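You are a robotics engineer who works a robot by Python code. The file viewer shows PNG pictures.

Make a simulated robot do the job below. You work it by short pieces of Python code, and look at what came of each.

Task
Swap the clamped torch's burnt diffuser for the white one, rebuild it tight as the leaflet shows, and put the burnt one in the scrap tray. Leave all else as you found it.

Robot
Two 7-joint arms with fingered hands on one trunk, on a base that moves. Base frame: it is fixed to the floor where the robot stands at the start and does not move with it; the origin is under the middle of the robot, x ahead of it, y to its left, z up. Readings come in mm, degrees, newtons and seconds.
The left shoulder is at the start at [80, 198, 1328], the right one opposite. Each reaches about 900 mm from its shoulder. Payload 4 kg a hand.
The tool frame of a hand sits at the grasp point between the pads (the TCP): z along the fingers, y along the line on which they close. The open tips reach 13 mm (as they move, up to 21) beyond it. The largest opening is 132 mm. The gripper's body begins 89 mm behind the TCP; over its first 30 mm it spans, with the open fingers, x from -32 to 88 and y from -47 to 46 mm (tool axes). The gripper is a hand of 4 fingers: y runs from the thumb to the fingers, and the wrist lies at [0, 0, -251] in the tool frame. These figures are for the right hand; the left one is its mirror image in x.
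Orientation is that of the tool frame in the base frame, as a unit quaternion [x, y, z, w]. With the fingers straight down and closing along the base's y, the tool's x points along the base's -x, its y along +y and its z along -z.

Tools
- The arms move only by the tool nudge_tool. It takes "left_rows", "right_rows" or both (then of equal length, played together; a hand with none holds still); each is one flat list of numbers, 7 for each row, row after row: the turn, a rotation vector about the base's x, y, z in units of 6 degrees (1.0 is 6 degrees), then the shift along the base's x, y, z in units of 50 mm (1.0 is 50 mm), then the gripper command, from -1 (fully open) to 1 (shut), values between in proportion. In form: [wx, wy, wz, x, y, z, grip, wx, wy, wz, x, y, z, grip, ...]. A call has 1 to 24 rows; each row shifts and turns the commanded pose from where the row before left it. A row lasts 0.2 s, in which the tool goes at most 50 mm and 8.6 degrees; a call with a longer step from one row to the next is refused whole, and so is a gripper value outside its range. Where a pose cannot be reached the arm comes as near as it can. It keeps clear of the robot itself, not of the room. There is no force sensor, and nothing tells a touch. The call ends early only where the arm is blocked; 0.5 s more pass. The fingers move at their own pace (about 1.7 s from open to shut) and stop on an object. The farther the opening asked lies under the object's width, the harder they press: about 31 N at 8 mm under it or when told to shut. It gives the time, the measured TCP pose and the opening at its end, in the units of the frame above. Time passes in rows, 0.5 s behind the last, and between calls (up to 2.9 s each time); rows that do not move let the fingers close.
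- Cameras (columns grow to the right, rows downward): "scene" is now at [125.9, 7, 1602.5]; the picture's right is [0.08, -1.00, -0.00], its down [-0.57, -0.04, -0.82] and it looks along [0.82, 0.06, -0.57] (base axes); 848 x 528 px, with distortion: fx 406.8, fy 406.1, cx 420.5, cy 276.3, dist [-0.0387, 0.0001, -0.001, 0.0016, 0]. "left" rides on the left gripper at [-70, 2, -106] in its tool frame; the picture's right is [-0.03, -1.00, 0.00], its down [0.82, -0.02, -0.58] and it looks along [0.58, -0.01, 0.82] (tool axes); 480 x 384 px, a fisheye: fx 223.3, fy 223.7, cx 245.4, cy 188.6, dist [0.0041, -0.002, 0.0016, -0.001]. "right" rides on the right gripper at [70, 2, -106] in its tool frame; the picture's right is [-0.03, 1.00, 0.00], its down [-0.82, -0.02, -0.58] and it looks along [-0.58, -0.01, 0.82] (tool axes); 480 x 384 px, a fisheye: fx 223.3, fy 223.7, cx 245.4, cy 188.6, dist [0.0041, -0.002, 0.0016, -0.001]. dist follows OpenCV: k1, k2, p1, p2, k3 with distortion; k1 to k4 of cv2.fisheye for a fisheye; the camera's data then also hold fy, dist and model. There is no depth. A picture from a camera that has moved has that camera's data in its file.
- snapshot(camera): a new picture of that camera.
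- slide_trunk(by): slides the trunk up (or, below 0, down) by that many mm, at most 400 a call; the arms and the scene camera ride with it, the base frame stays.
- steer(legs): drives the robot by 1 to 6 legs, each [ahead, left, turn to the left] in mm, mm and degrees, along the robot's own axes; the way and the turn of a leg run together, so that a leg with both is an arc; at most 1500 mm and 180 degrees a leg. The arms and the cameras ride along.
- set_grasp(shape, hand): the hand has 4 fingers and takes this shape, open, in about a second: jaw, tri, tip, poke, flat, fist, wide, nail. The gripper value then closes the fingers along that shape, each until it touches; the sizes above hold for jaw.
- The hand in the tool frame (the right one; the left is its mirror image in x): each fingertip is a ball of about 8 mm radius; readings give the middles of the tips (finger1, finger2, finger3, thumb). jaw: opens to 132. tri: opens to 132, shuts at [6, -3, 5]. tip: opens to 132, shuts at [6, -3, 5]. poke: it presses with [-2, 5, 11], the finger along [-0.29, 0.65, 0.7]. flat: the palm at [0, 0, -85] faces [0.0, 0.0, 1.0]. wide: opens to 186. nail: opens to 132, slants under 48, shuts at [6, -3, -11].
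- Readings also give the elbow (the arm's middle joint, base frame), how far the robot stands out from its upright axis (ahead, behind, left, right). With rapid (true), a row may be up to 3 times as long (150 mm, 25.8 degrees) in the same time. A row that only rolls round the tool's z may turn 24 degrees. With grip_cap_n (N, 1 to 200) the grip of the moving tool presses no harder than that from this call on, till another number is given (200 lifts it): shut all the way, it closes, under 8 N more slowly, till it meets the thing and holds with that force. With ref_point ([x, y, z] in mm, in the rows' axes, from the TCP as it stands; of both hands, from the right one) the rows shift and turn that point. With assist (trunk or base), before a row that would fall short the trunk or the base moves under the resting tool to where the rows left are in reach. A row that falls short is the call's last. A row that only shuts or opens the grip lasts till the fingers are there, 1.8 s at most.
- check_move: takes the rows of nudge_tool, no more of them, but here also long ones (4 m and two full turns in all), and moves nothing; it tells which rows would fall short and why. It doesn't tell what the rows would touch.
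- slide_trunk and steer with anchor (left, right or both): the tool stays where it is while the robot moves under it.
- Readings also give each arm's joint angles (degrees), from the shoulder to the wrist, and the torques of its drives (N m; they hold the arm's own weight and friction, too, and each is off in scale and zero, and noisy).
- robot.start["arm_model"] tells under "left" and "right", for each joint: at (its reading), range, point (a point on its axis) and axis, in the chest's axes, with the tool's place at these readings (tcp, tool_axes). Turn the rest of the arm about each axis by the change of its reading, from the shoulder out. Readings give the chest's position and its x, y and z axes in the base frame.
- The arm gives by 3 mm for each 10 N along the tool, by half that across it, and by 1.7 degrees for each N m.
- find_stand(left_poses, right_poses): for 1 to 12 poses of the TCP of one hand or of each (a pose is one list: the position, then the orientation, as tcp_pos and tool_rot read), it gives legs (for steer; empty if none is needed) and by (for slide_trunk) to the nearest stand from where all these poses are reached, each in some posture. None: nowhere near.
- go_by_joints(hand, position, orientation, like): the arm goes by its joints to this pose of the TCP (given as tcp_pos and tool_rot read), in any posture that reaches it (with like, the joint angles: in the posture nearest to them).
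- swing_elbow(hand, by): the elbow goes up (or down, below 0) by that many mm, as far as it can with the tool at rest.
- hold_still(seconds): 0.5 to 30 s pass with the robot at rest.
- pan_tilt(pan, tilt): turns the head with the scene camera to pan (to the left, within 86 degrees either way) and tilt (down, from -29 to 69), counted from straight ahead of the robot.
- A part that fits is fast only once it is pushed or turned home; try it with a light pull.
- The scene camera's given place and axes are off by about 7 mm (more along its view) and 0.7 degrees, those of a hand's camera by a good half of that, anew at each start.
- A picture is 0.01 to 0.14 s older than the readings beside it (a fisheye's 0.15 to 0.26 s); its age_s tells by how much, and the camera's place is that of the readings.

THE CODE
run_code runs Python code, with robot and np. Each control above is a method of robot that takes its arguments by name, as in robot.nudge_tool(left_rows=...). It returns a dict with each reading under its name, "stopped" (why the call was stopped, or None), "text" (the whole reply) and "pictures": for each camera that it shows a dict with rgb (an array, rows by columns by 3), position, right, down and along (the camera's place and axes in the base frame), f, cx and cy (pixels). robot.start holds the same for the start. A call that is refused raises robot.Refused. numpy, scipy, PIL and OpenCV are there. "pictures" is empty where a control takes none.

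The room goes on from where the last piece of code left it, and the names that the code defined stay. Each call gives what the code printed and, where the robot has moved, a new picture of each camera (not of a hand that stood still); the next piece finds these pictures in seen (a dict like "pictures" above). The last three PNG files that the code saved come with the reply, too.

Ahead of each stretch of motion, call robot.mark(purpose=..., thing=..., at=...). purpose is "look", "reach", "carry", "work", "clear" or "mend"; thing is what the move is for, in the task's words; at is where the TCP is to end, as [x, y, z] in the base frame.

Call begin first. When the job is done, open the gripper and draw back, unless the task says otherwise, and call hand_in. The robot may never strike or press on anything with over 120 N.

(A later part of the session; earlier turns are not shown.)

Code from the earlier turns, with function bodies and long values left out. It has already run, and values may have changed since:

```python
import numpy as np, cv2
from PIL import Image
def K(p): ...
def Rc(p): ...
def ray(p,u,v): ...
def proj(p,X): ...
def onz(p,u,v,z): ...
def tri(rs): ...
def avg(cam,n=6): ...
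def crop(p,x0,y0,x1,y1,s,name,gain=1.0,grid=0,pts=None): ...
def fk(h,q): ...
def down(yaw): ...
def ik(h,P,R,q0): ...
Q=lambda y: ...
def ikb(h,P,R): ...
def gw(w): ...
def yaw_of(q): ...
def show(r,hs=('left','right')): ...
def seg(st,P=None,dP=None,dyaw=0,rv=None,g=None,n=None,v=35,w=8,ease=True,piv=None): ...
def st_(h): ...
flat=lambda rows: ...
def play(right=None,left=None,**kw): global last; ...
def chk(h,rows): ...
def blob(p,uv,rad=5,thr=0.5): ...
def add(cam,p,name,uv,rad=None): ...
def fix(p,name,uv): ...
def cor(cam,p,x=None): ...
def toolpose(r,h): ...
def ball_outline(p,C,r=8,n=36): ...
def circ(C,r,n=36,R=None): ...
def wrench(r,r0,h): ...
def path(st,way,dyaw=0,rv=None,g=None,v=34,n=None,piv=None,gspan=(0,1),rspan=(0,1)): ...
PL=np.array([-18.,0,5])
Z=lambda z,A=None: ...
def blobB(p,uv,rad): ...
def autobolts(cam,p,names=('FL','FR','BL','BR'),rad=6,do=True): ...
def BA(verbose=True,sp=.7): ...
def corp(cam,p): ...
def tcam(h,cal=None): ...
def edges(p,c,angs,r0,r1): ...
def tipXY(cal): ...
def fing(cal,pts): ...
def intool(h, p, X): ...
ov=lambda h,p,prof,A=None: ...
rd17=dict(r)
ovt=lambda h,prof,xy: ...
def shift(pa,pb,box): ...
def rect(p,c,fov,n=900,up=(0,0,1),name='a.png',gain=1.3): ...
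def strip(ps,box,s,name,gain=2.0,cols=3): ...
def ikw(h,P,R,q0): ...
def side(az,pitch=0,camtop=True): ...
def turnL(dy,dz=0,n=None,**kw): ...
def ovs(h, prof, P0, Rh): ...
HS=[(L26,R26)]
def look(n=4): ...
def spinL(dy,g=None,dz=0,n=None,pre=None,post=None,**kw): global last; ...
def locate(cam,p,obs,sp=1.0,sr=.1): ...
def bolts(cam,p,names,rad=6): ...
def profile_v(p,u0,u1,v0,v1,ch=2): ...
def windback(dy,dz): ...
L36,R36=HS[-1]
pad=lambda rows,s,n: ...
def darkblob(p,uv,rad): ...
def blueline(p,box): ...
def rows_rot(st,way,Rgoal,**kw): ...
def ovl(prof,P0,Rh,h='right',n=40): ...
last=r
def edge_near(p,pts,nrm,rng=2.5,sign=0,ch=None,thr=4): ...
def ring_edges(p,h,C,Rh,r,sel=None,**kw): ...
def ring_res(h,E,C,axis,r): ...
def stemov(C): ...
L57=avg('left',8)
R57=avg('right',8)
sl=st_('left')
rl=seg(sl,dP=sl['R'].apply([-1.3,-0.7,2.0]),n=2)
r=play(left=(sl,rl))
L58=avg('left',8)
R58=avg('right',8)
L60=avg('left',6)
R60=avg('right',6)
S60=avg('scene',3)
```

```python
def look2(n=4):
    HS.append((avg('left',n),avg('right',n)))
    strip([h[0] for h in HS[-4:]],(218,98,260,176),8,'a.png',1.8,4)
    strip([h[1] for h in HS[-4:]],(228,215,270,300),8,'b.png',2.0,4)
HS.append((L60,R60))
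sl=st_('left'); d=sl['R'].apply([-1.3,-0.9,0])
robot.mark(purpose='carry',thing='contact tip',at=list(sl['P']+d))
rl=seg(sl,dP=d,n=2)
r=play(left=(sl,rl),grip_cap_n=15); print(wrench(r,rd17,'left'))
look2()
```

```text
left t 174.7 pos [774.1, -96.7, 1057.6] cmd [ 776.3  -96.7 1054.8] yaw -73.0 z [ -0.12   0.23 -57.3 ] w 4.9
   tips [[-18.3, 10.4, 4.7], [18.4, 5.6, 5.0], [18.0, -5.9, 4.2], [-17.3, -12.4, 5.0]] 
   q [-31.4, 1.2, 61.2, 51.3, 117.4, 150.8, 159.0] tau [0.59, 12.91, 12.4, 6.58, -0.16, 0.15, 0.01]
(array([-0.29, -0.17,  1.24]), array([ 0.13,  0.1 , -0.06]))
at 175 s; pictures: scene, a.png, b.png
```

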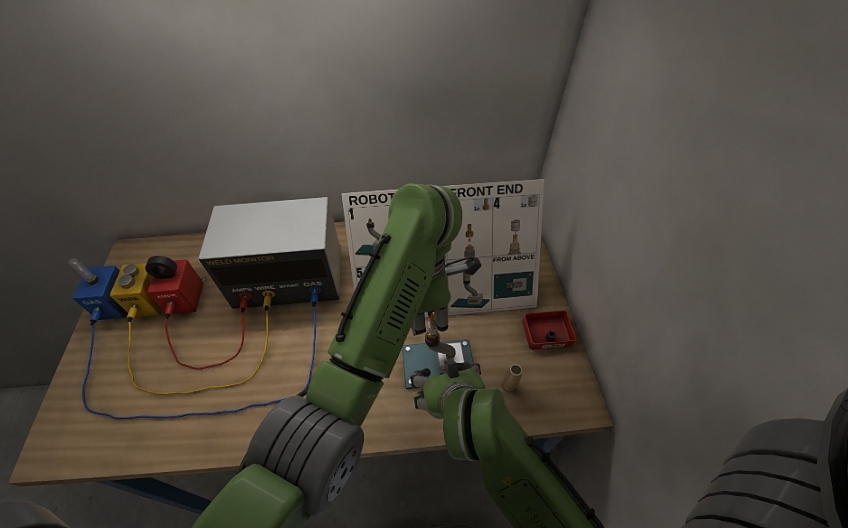

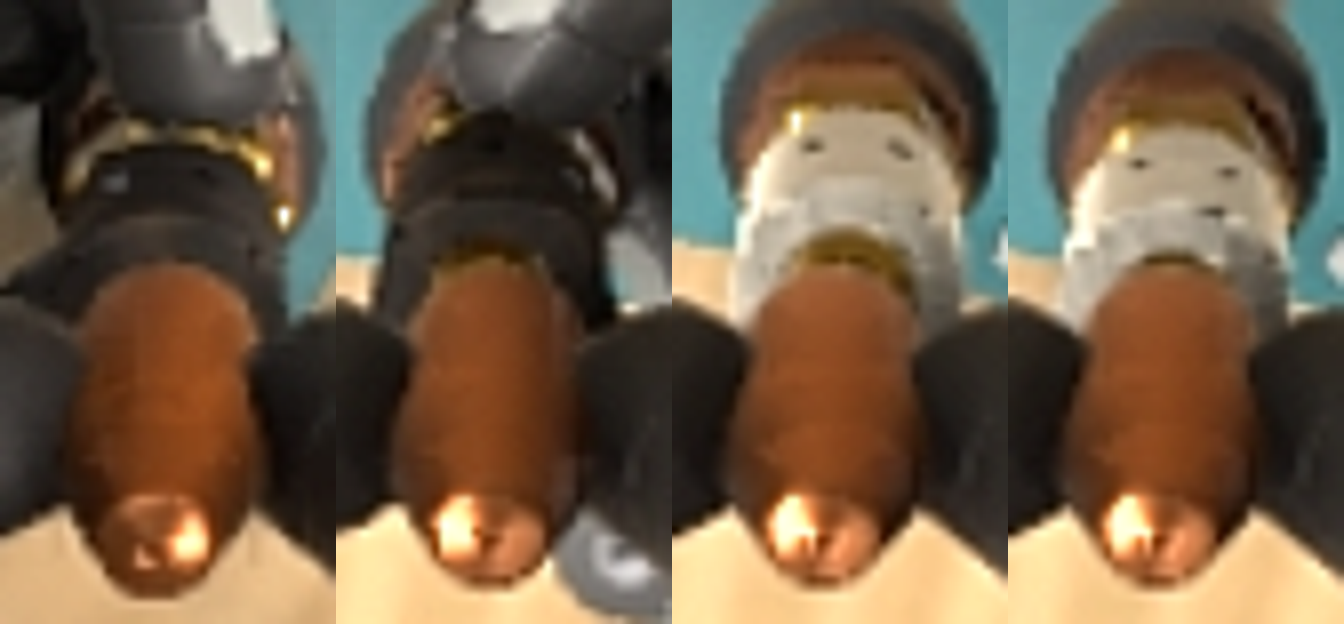

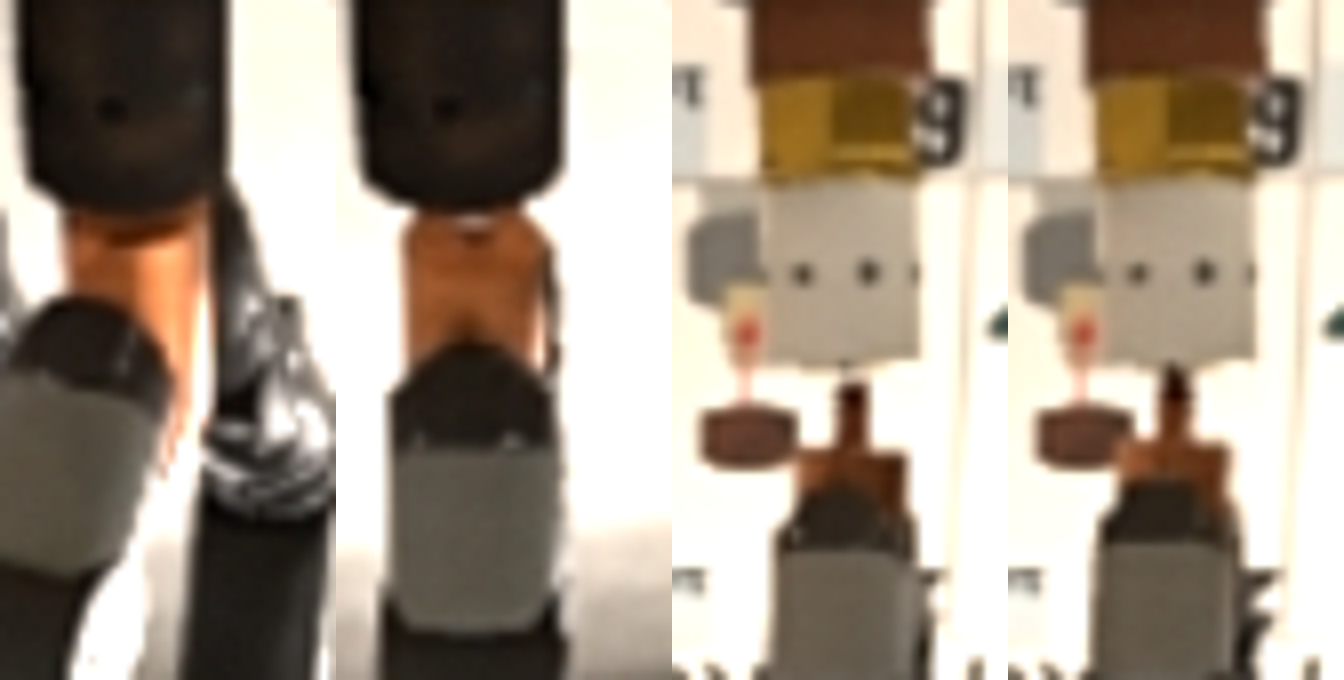

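```python
sl=st_('left'); d=sl['R'].apply([0.2,-0.2,0])+[0,0,-4.5]
robot.mark(purpose='carry',thing='contact tip',at=list(sl['P']+d))
rl=seg(sl,dP=d,n=4)
r=play(left=(sl,rl),grip_cap_n=15); print(wrench(r,rd17,'left'))
look2()
```

```text
left t 175.9 pos [775.5, -94.5, 1052.6] cmd [ 776.1  -96.5 1050.3] yaw -72.9 z [ -0.12   0.23 -57.3 ] w 4.9
   tips [[-17.6, 11.8, 5.1], [18.4, 5.6, 5.0], [18.0, -5.9, 4.2], [-18.5, -11.0, 4.7]] 
   q [-31.4, 1.2, 60.1, 52.1, 118.0, 150.0, 159.6] tau [0.24, 13.28, 12.26, 6.49, 0.49, 0.39, -0.04]
(array([ 1.58, -2.5 , -0.28]), array([-0.15,  0.29, -0.11]))
at 176 s; pictures: scene, left, a.png, b.png
```

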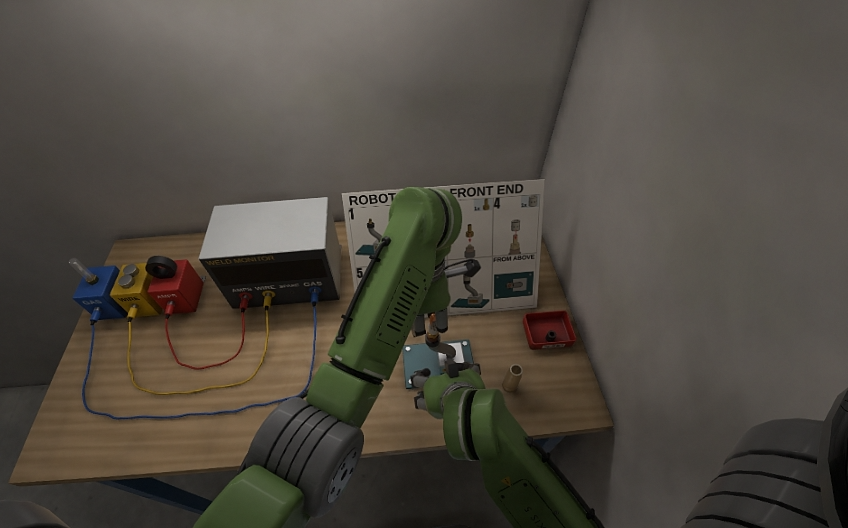

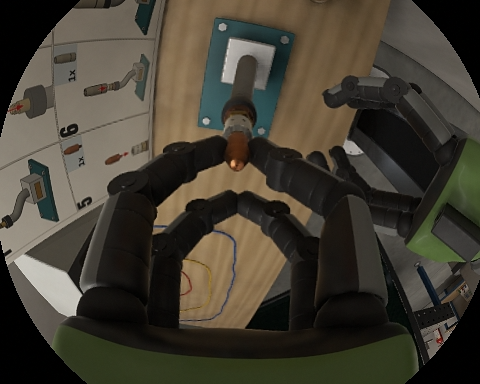

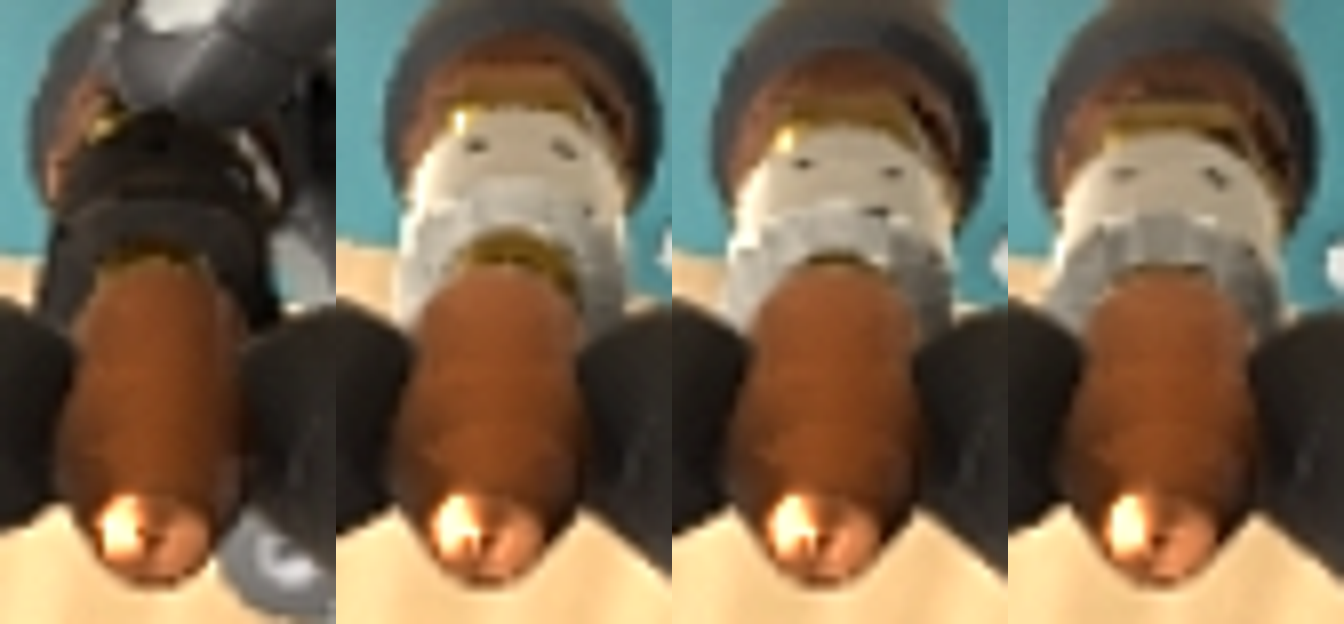

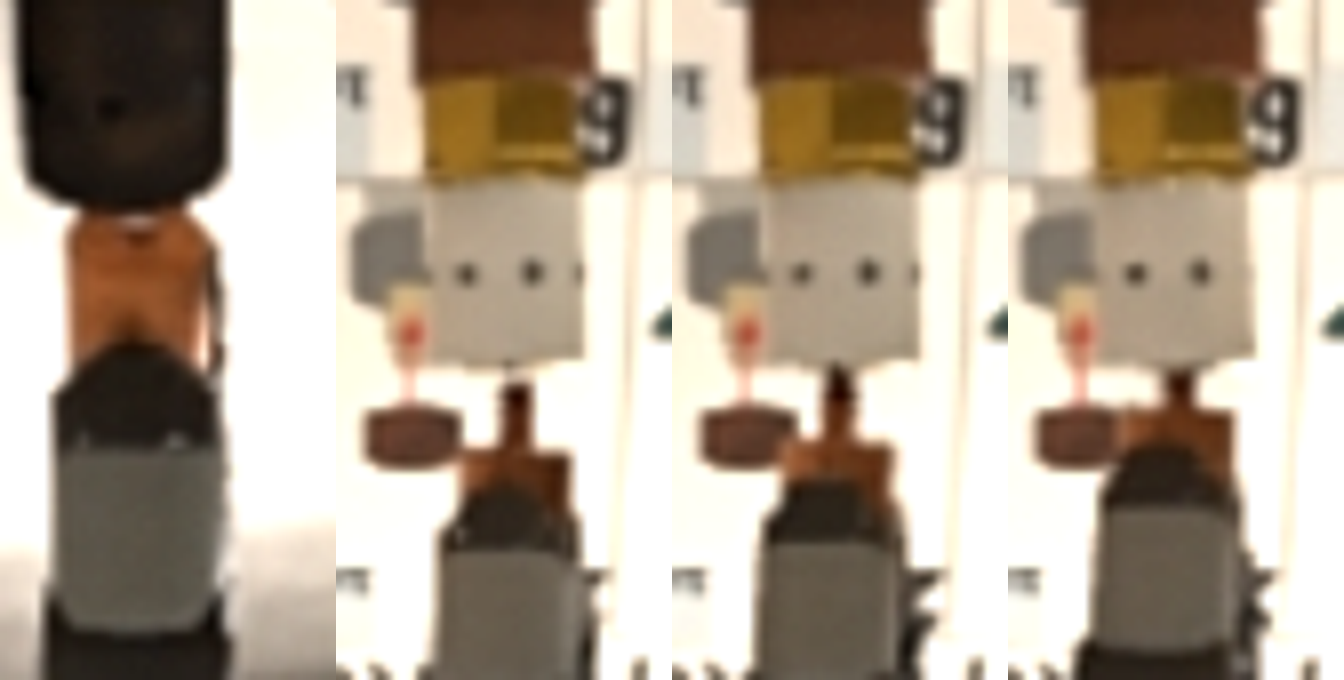

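```python
sl=st_('left'); d=sl['R'].apply([0.6,-0.2,0])+[0,0,-3.3]
robot.mark(purpose='carry',thing='contact tip',at=list(sl['P']+d))
rl=seg(sl,dP=d,n=3)
r=play(left=(sl,rl),grip_cap_n=15); print(wrench(r,rd17,'left'))
look2()
```

```text
left t 176.6 pos [774.1, -96.0, 1051.4] cmd [ 775.7  -96.  1047. ] yaw -73.0 z [  0.07   0.09 -57.3 ] w 5.0
   tips [[-17.6, 11.8, 5.1], [18.4, 5.6, 5.0], [18.0, -5.9, 4.2], [-18.5, -11.0, 4.7]] 
   q [-31.3, 1.2, 59.7, 52.6, 118.4, 149.6, 159.8] tau [-0.08, 10.38, 9.85, 4.88, 0.52, 0.43, 0.03]
(array([ 1.29, -3.05, -6.03]), array([-0.09,  0.17, -0.05]))
at 177 s; pictures: scene, a.png, b.png
```

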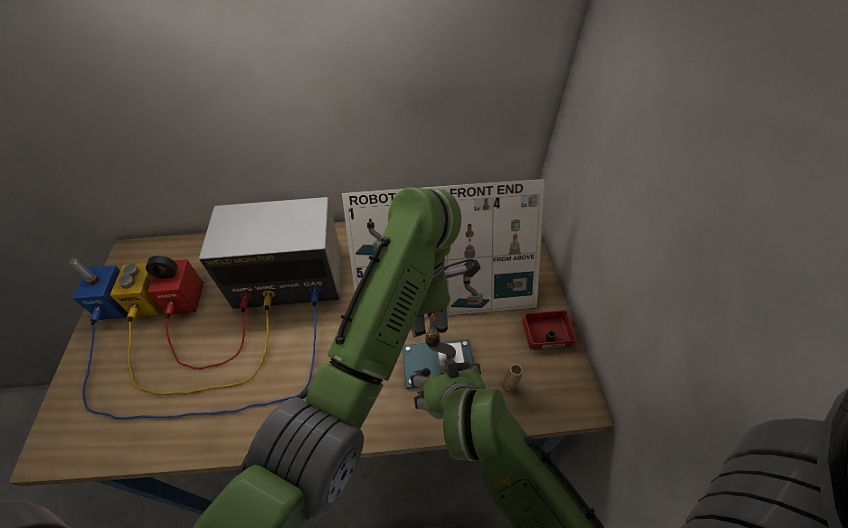

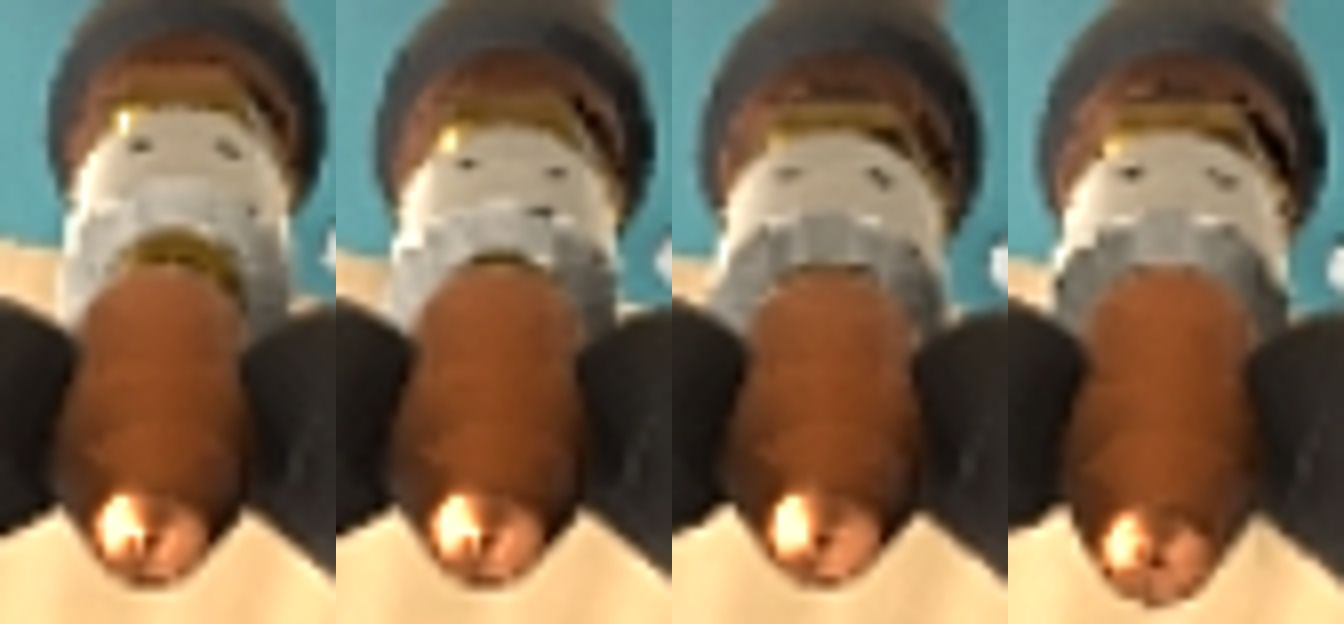

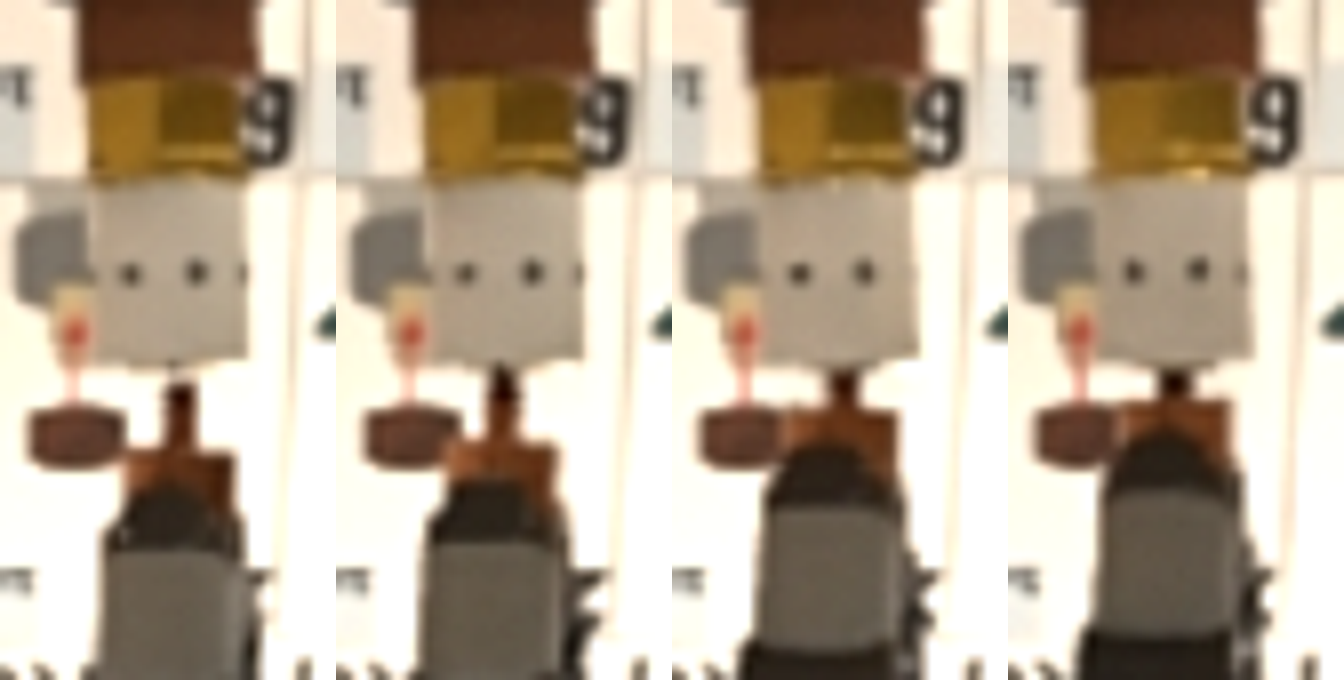

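```python
sl=st_('left'); tmp=dict(sl); seg(tmp,dyaw=-160,piv=PL,n=19)
robot.mark(purpose='work',thing='contact tip',at=list(tmp['P']))
r=turnL(-160,0.3,19,grip_cap_n=15)
look2()
```

```text
left t 180.7 pos [790.5, -126.4, 1051.2] cmd [ 791.8 -127.6 1047.3] yaw 126.8 z [  0.15   0.31 -57.3 ] w 5.4
   tips [[-18.4, 10.3, 4.9], [18.4, 5.6, 5.0], [18.0, -5.9, 4.2], [-18.3, -12.4, 5.6]] 
   q [-34.1, 4.4, 77.6, 19.4, 134.8, 126.7, 19.0] tau [0.04, 12.74, 10.81, 5.57, 0.38, 0.28, 0.07]
  wrench (array([ 1.47, -2.8 , -2.89]), array([ 0.09,  0.38, -0.  ]))
at 181 s; pictures: scene, left, a.png, b.png
```

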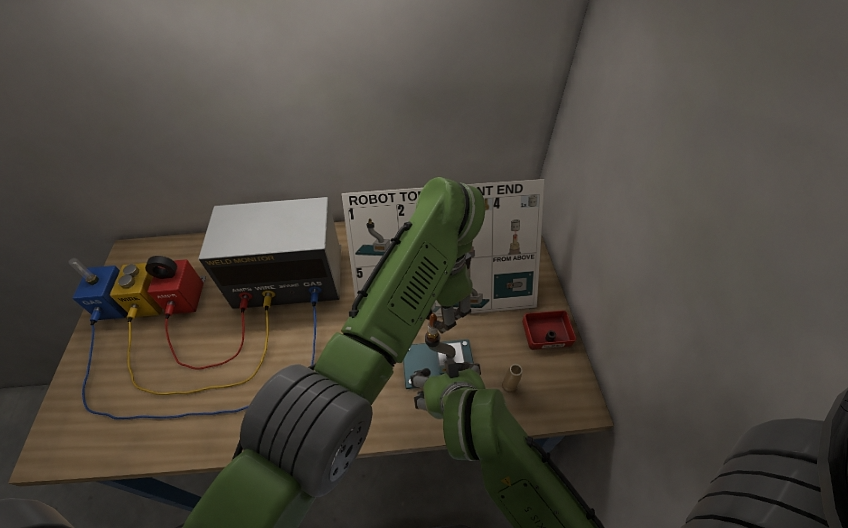

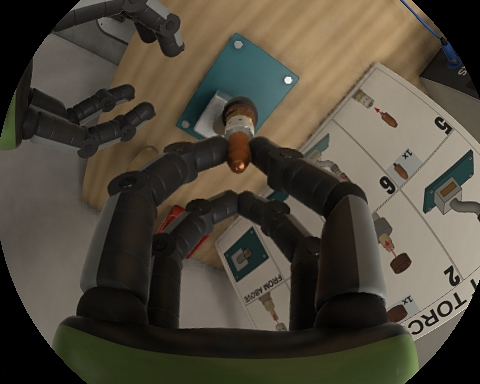

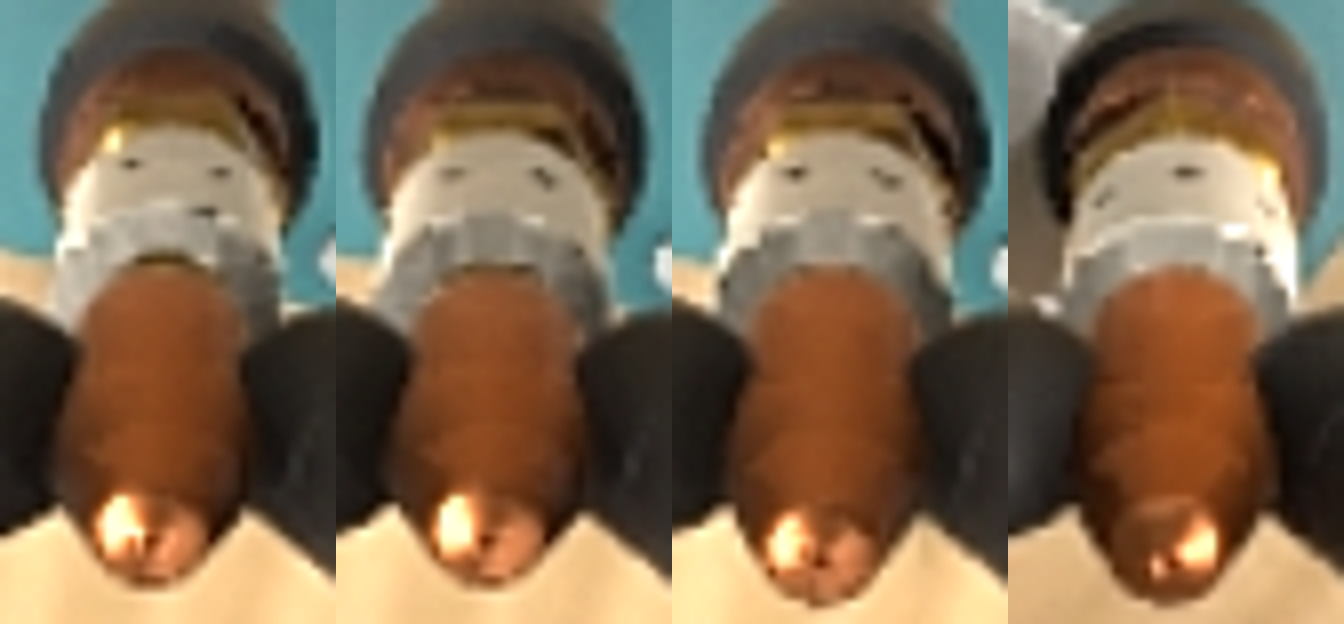

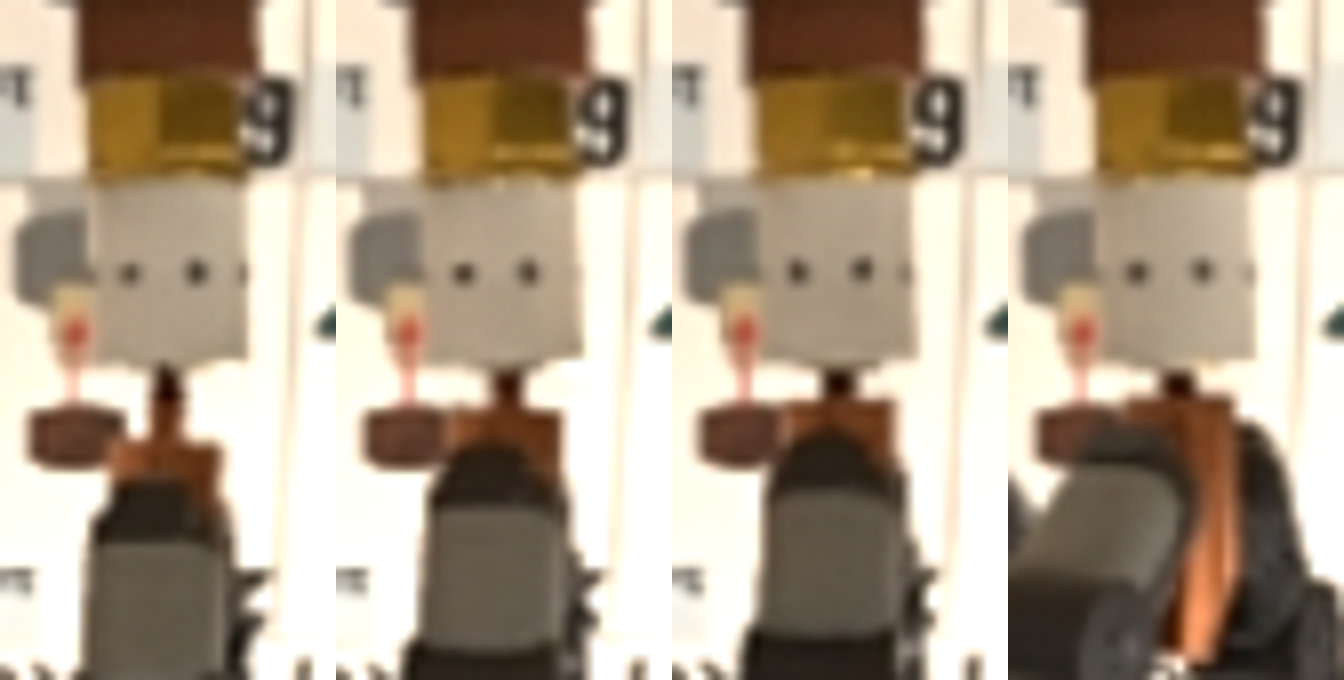

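```python
def gap(p,c0=252,c1=256):
    a=p['rgb'][250:275,c0:c1].astype(float).mean(1)
    return np.round(a[:,2]).astype(int)
for h in HS[-4:]: print(gap(h[1]))
sl=st_('left'); tmp=dict(sl); seg(tmp,dyaw=-160,piv=PL,n=19)
robot.mark(purpose='work',thing='contact tip',at=list(tmp['P']))
r=turnL(-160,-0.3,19,grip_cap_n=15)
look2(); print(gap(HS[-1][1]))
```

```text
[ 61  70  70  68  68  68  67  66  63  64  83 105 118 121 122 124 124 127 129 107  65  28  23  25  28]
[ 62  68  68  67  66  66  66  65  64  65  77  99 114 117 118 108  48  14  14  15  16  18  19  22  19]
[ 62  64  63  63  63  64  64  63  63  67  74  95 111 108  86  37  23  24  24  24  24  24  20  17  14]
[ 70  75  75  75  74  75  75  75  73  73  88 104 111  96  55  21  19  19  19  20  20  22  22  22  25]
left t 184.8 pos [764.6, -102.6, 1050.3] cmd [ 765.9 -103.4 1047. ] yaw -32.9 z [  0.    0.  -57.3] w 5.6
   tips [[-18.0, 12.1, 4.5], [18.4, 5.6, 5.0], [18.0, -5.9, 4.2], [-18.4, -11.4, 4.5]] 
   q [-32.6, -7.0, 86.9, 22.9, 133.7, 128.9, -143.5] tau [0.03, 10.98, 10.73, 5.76, 0.58, 0.15, 0.02]
  wrench (array([ 1.32, -3.  , -4.14]), array([-0.2 ,  0.07, -0.06]))
[ 59  61  60  57  56  54  53  52  51  51  70 101 116  96  45  24  22  16  16  17  18  20  21  22  24]
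at 185 s; pictures: scene, left, a.png, b.png
```

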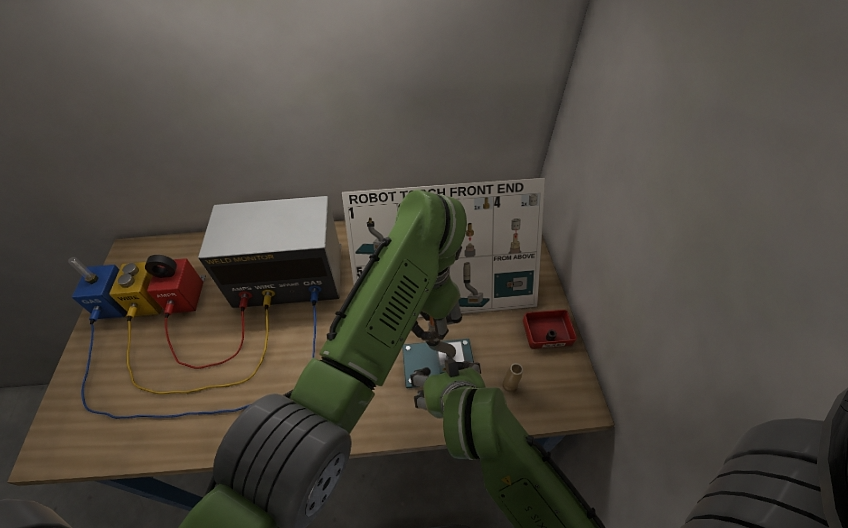

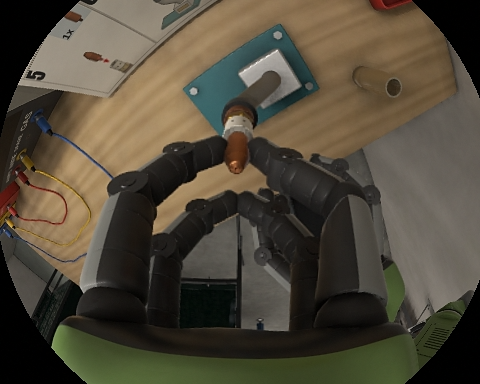

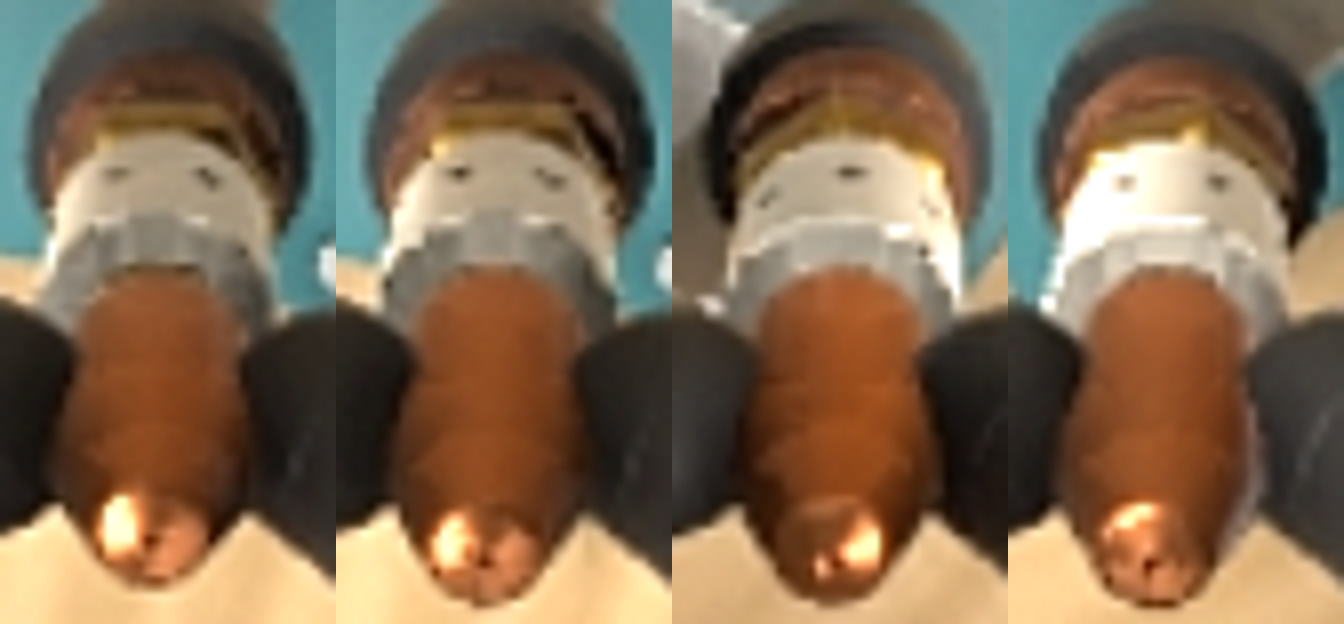

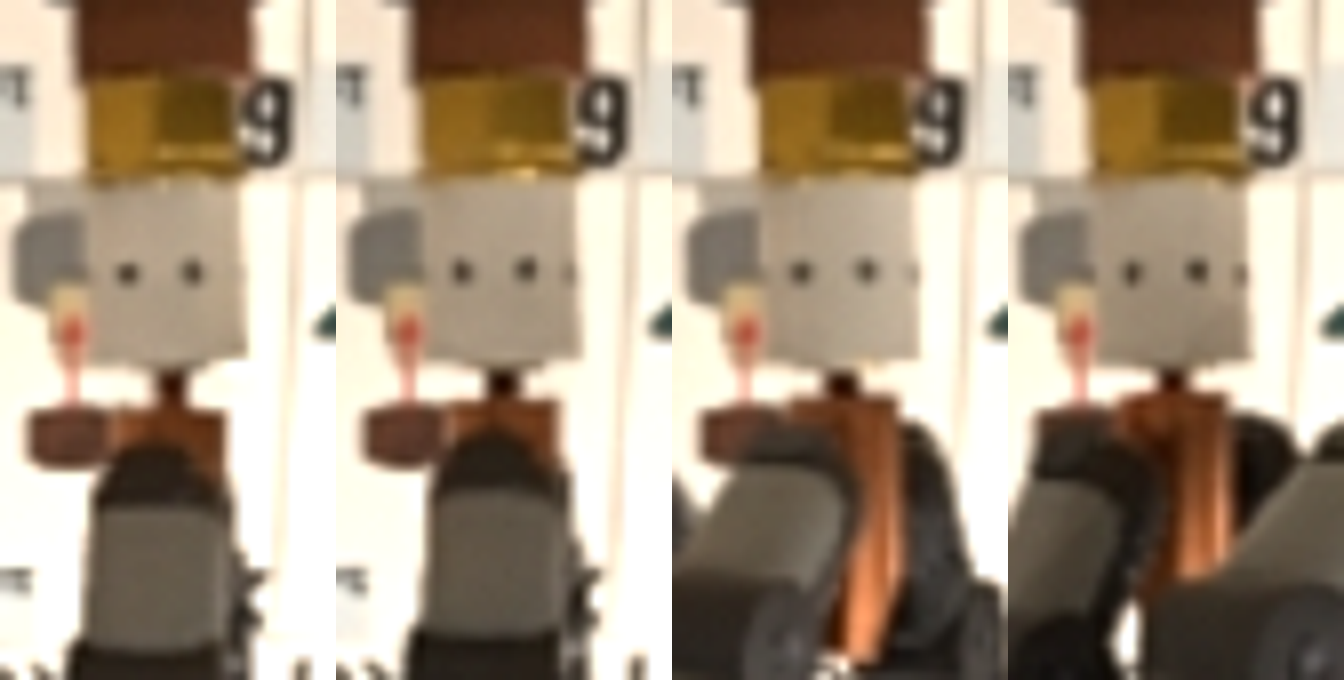

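```python
sl=st_('left'); tmp=dict(sl); seg(tmp,dyaw=320,piv=PL,n=19)
robot.mark(purpose='work',thing='contact tip',at=list(tmp['P']+[0,0,2.5]))
r=windback(320,2.5); print(wrench(r,rd17,'left'))
look2(); print(gap(HS[-1][1]))
```

```text
left t 189.9 pos [773.2, -95.2, 1050.1] cmd [ 775.7  -96.  1049.5] yaw -73.2 z [ -0.16  -0.02 -57.3 ] w 31.0
   tips [[-18.0, 23.6, 4.9], [18.1, 22.9, 5.0], [17.2, -22.8, 5.9], [-17.7, -23.4, 5.1]] 
   q [-31.3, 5.1, 49.8, 61.8, 110.7, 158.8, 151.8] tau [0.96, 13.78, 11.49, 5.82, -0.09, 0.12, -0.01]
(array([ 2.94, -1.2 , -1.1 ]), array([ 0.13,  0.58, -0.07]))
[ 56  64  65  64  64  64  64  64  62  63  80  99 110  91  36  12  15  16  18  18  19  21  23  24  22]
at 190 s; pictures: scene, left, a.png, b.png
```

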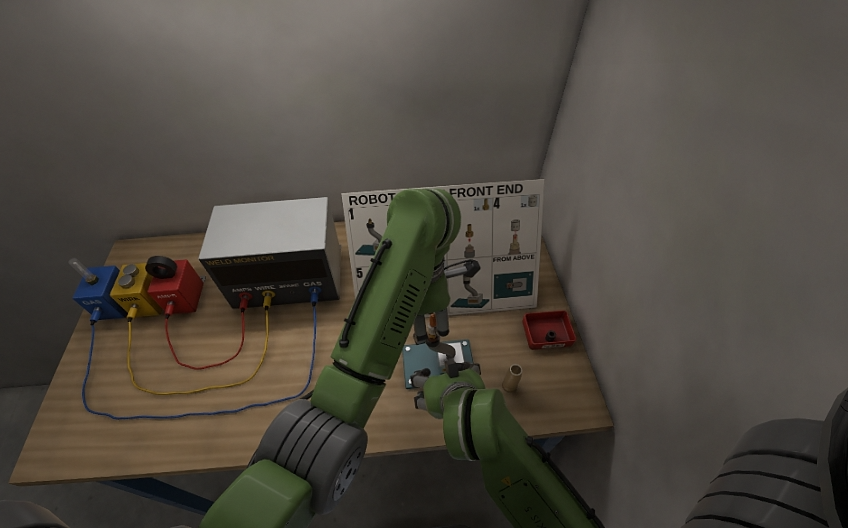

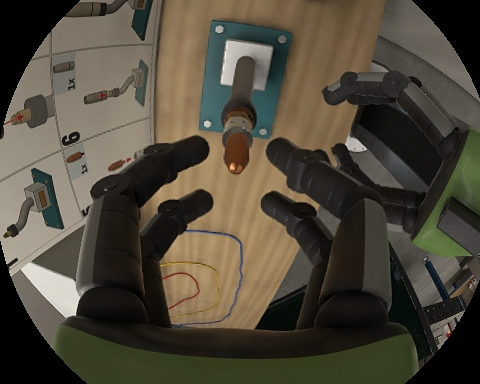

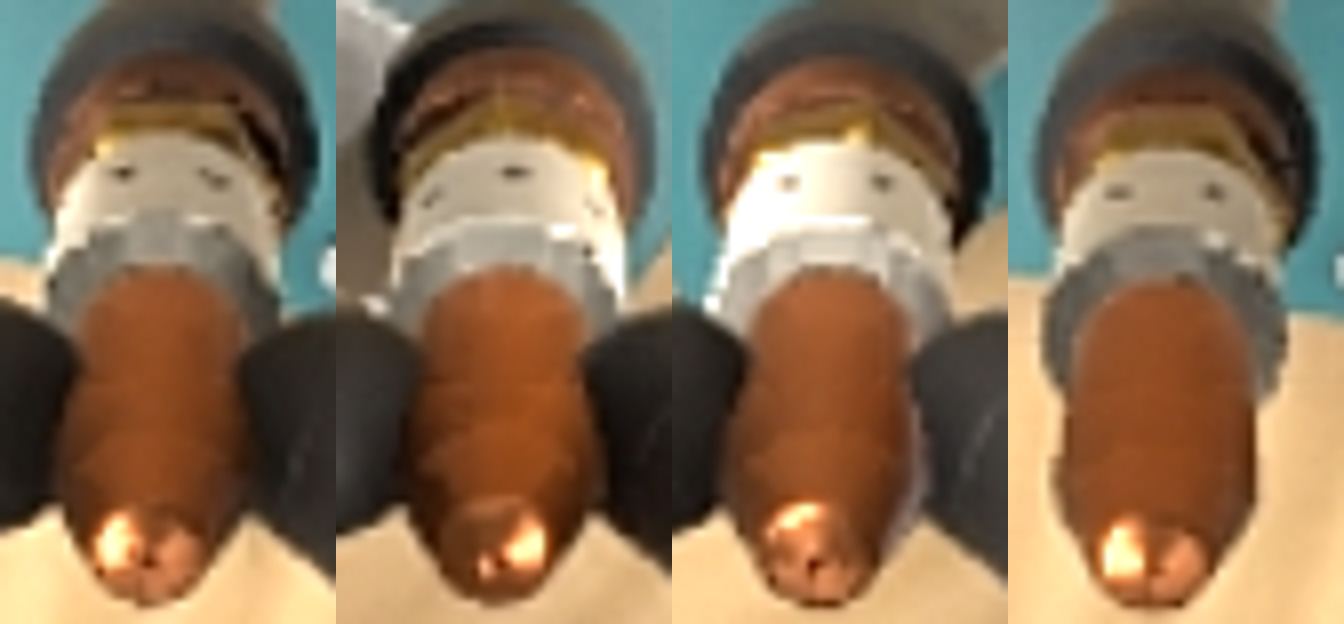

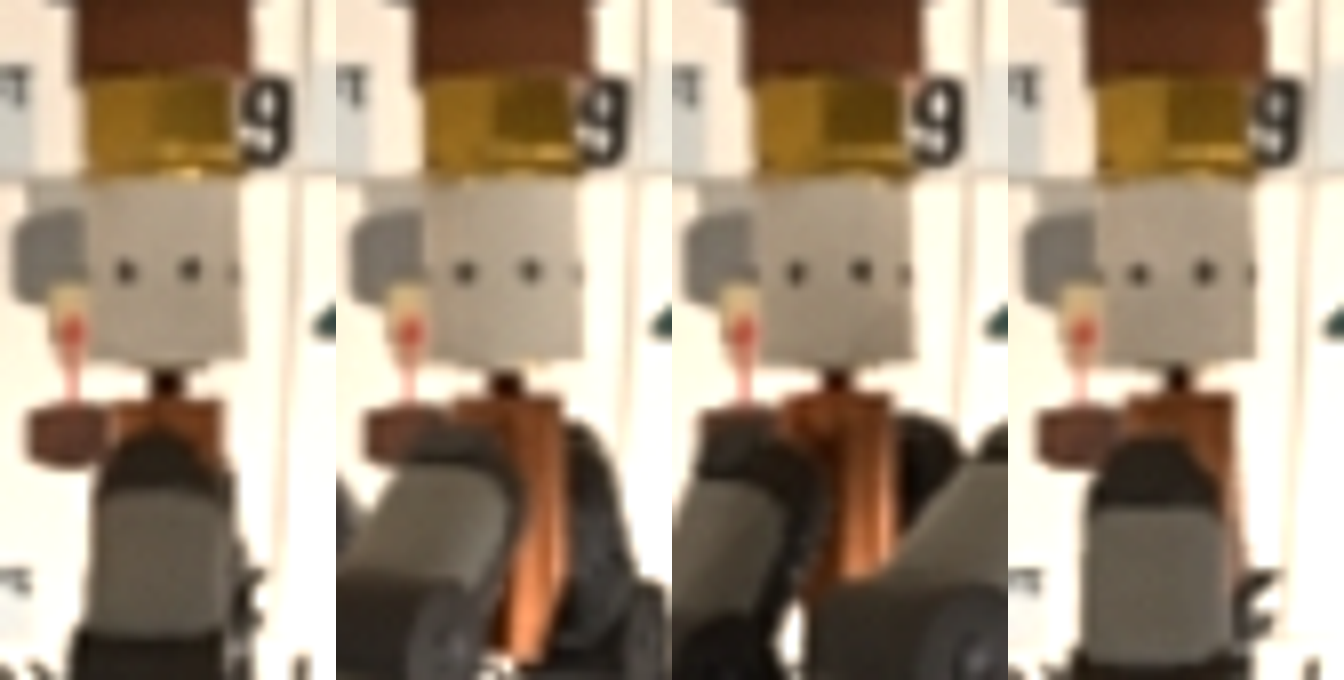

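```python
def regrip(dxy=(0,0,0),cap=15):
    s=st_('left'); rl=seg(s,dP=s['R'].apply(dxy),g=gw(20),n=1)+seg(s,g=1,n=1)+seg(s,n=5)
    r=play(left=(s,rl),grip_cap_n=cap); print('  wrench',wrench(r,rd17,'left')); return r
sl=st_('left'); tmp=dict(sl); seg(tmp,dyaw=-320,piv=PL,n=38)
robot.mark(purpose='work',thing='contact tip',at=list(tmp['P']))
r=regrip((0.6,0,0))
if r['left_gripper_width']>3:
    r=turnL(-160,-1.0,19); r=turnL(-160,-0.5,19)
look2(); print(gap(HS[-1][1]))
```

```text
left t 192.1 pos [775.1, -95.5, 1051.5] cmd [ 775.5  -95.5 1049.5] yaw -73.2 z [ -0.23  -0.12 -57.3 ] w 14.0
   tips [[-18.1, 12.3, 4.5], [18.3, 5.6, 0.7], [17.7, -5.7, 0.5], [-18.3, -12.0, 3.4]] 
   q [-31.2, 5.0, 50.0, 61.7, 110.5, 158.9, 151.5] tau [0.91, 12.28, 11.13, 5.79, 0.08, 0.36, 0.0]
  wrench (array([ 0.27, -0.32, -1.19]), array([-0.07,  0.35, -0.07]))
left t 196.4 pos [790.7, -126.7, 1050.9] cmd [ 791.6 -127.1 1048.5] yaw 126.7 z [  0.21   0.15 -57.3 ] w 12.9
   tips [[-18.1, 10.4, 3.7], [17.6, 5.2, 2.4], [18.2, -5.3, 1.9], [-18.0, -11.7, 3.9]] 
   q [-33.9, 4.7, 70.1, 30.7, 130.8, 133.1, 14.5] tau [1.05, 12.08, 10.49, 5.38, 0.28, 0.13, 0.0]
  wrench (array([ 2.52, -1.47, -3.87]), array([-0.19,  0.47, -0.08]))
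left t 200.7 pos [767.0, -103.4, 1049.7] cmd [ 765.7 -102.9 1048. ] yaw -33.1 z [ -0.3    0.21 -57.3 ] w 12.7
   tips [[-17.9, 11.5, 4.7], [17.6, 5.2, 2.4], [18.2, -5.3, 1.9], [-18.0, -11.7, 3.9]] 
   q [-32.6, -6.6, 85.3, 25.4, 132.2, 131.2, -145.3] tau [0.08, 9.95, 11.23, 5.3, 0.36, 0.82, -0.05]
  wrench (array([-3.74,  0.  , -1.34]), array([-0.1 ,  0.01, -0.13]))
[54 61 60 59 58 56 56 55 52 51 65 96 98 58 18 13 16 16 16 17 17 16 18 19 20]
at 201 s; pictures: scene, left, a.png, b.png
```

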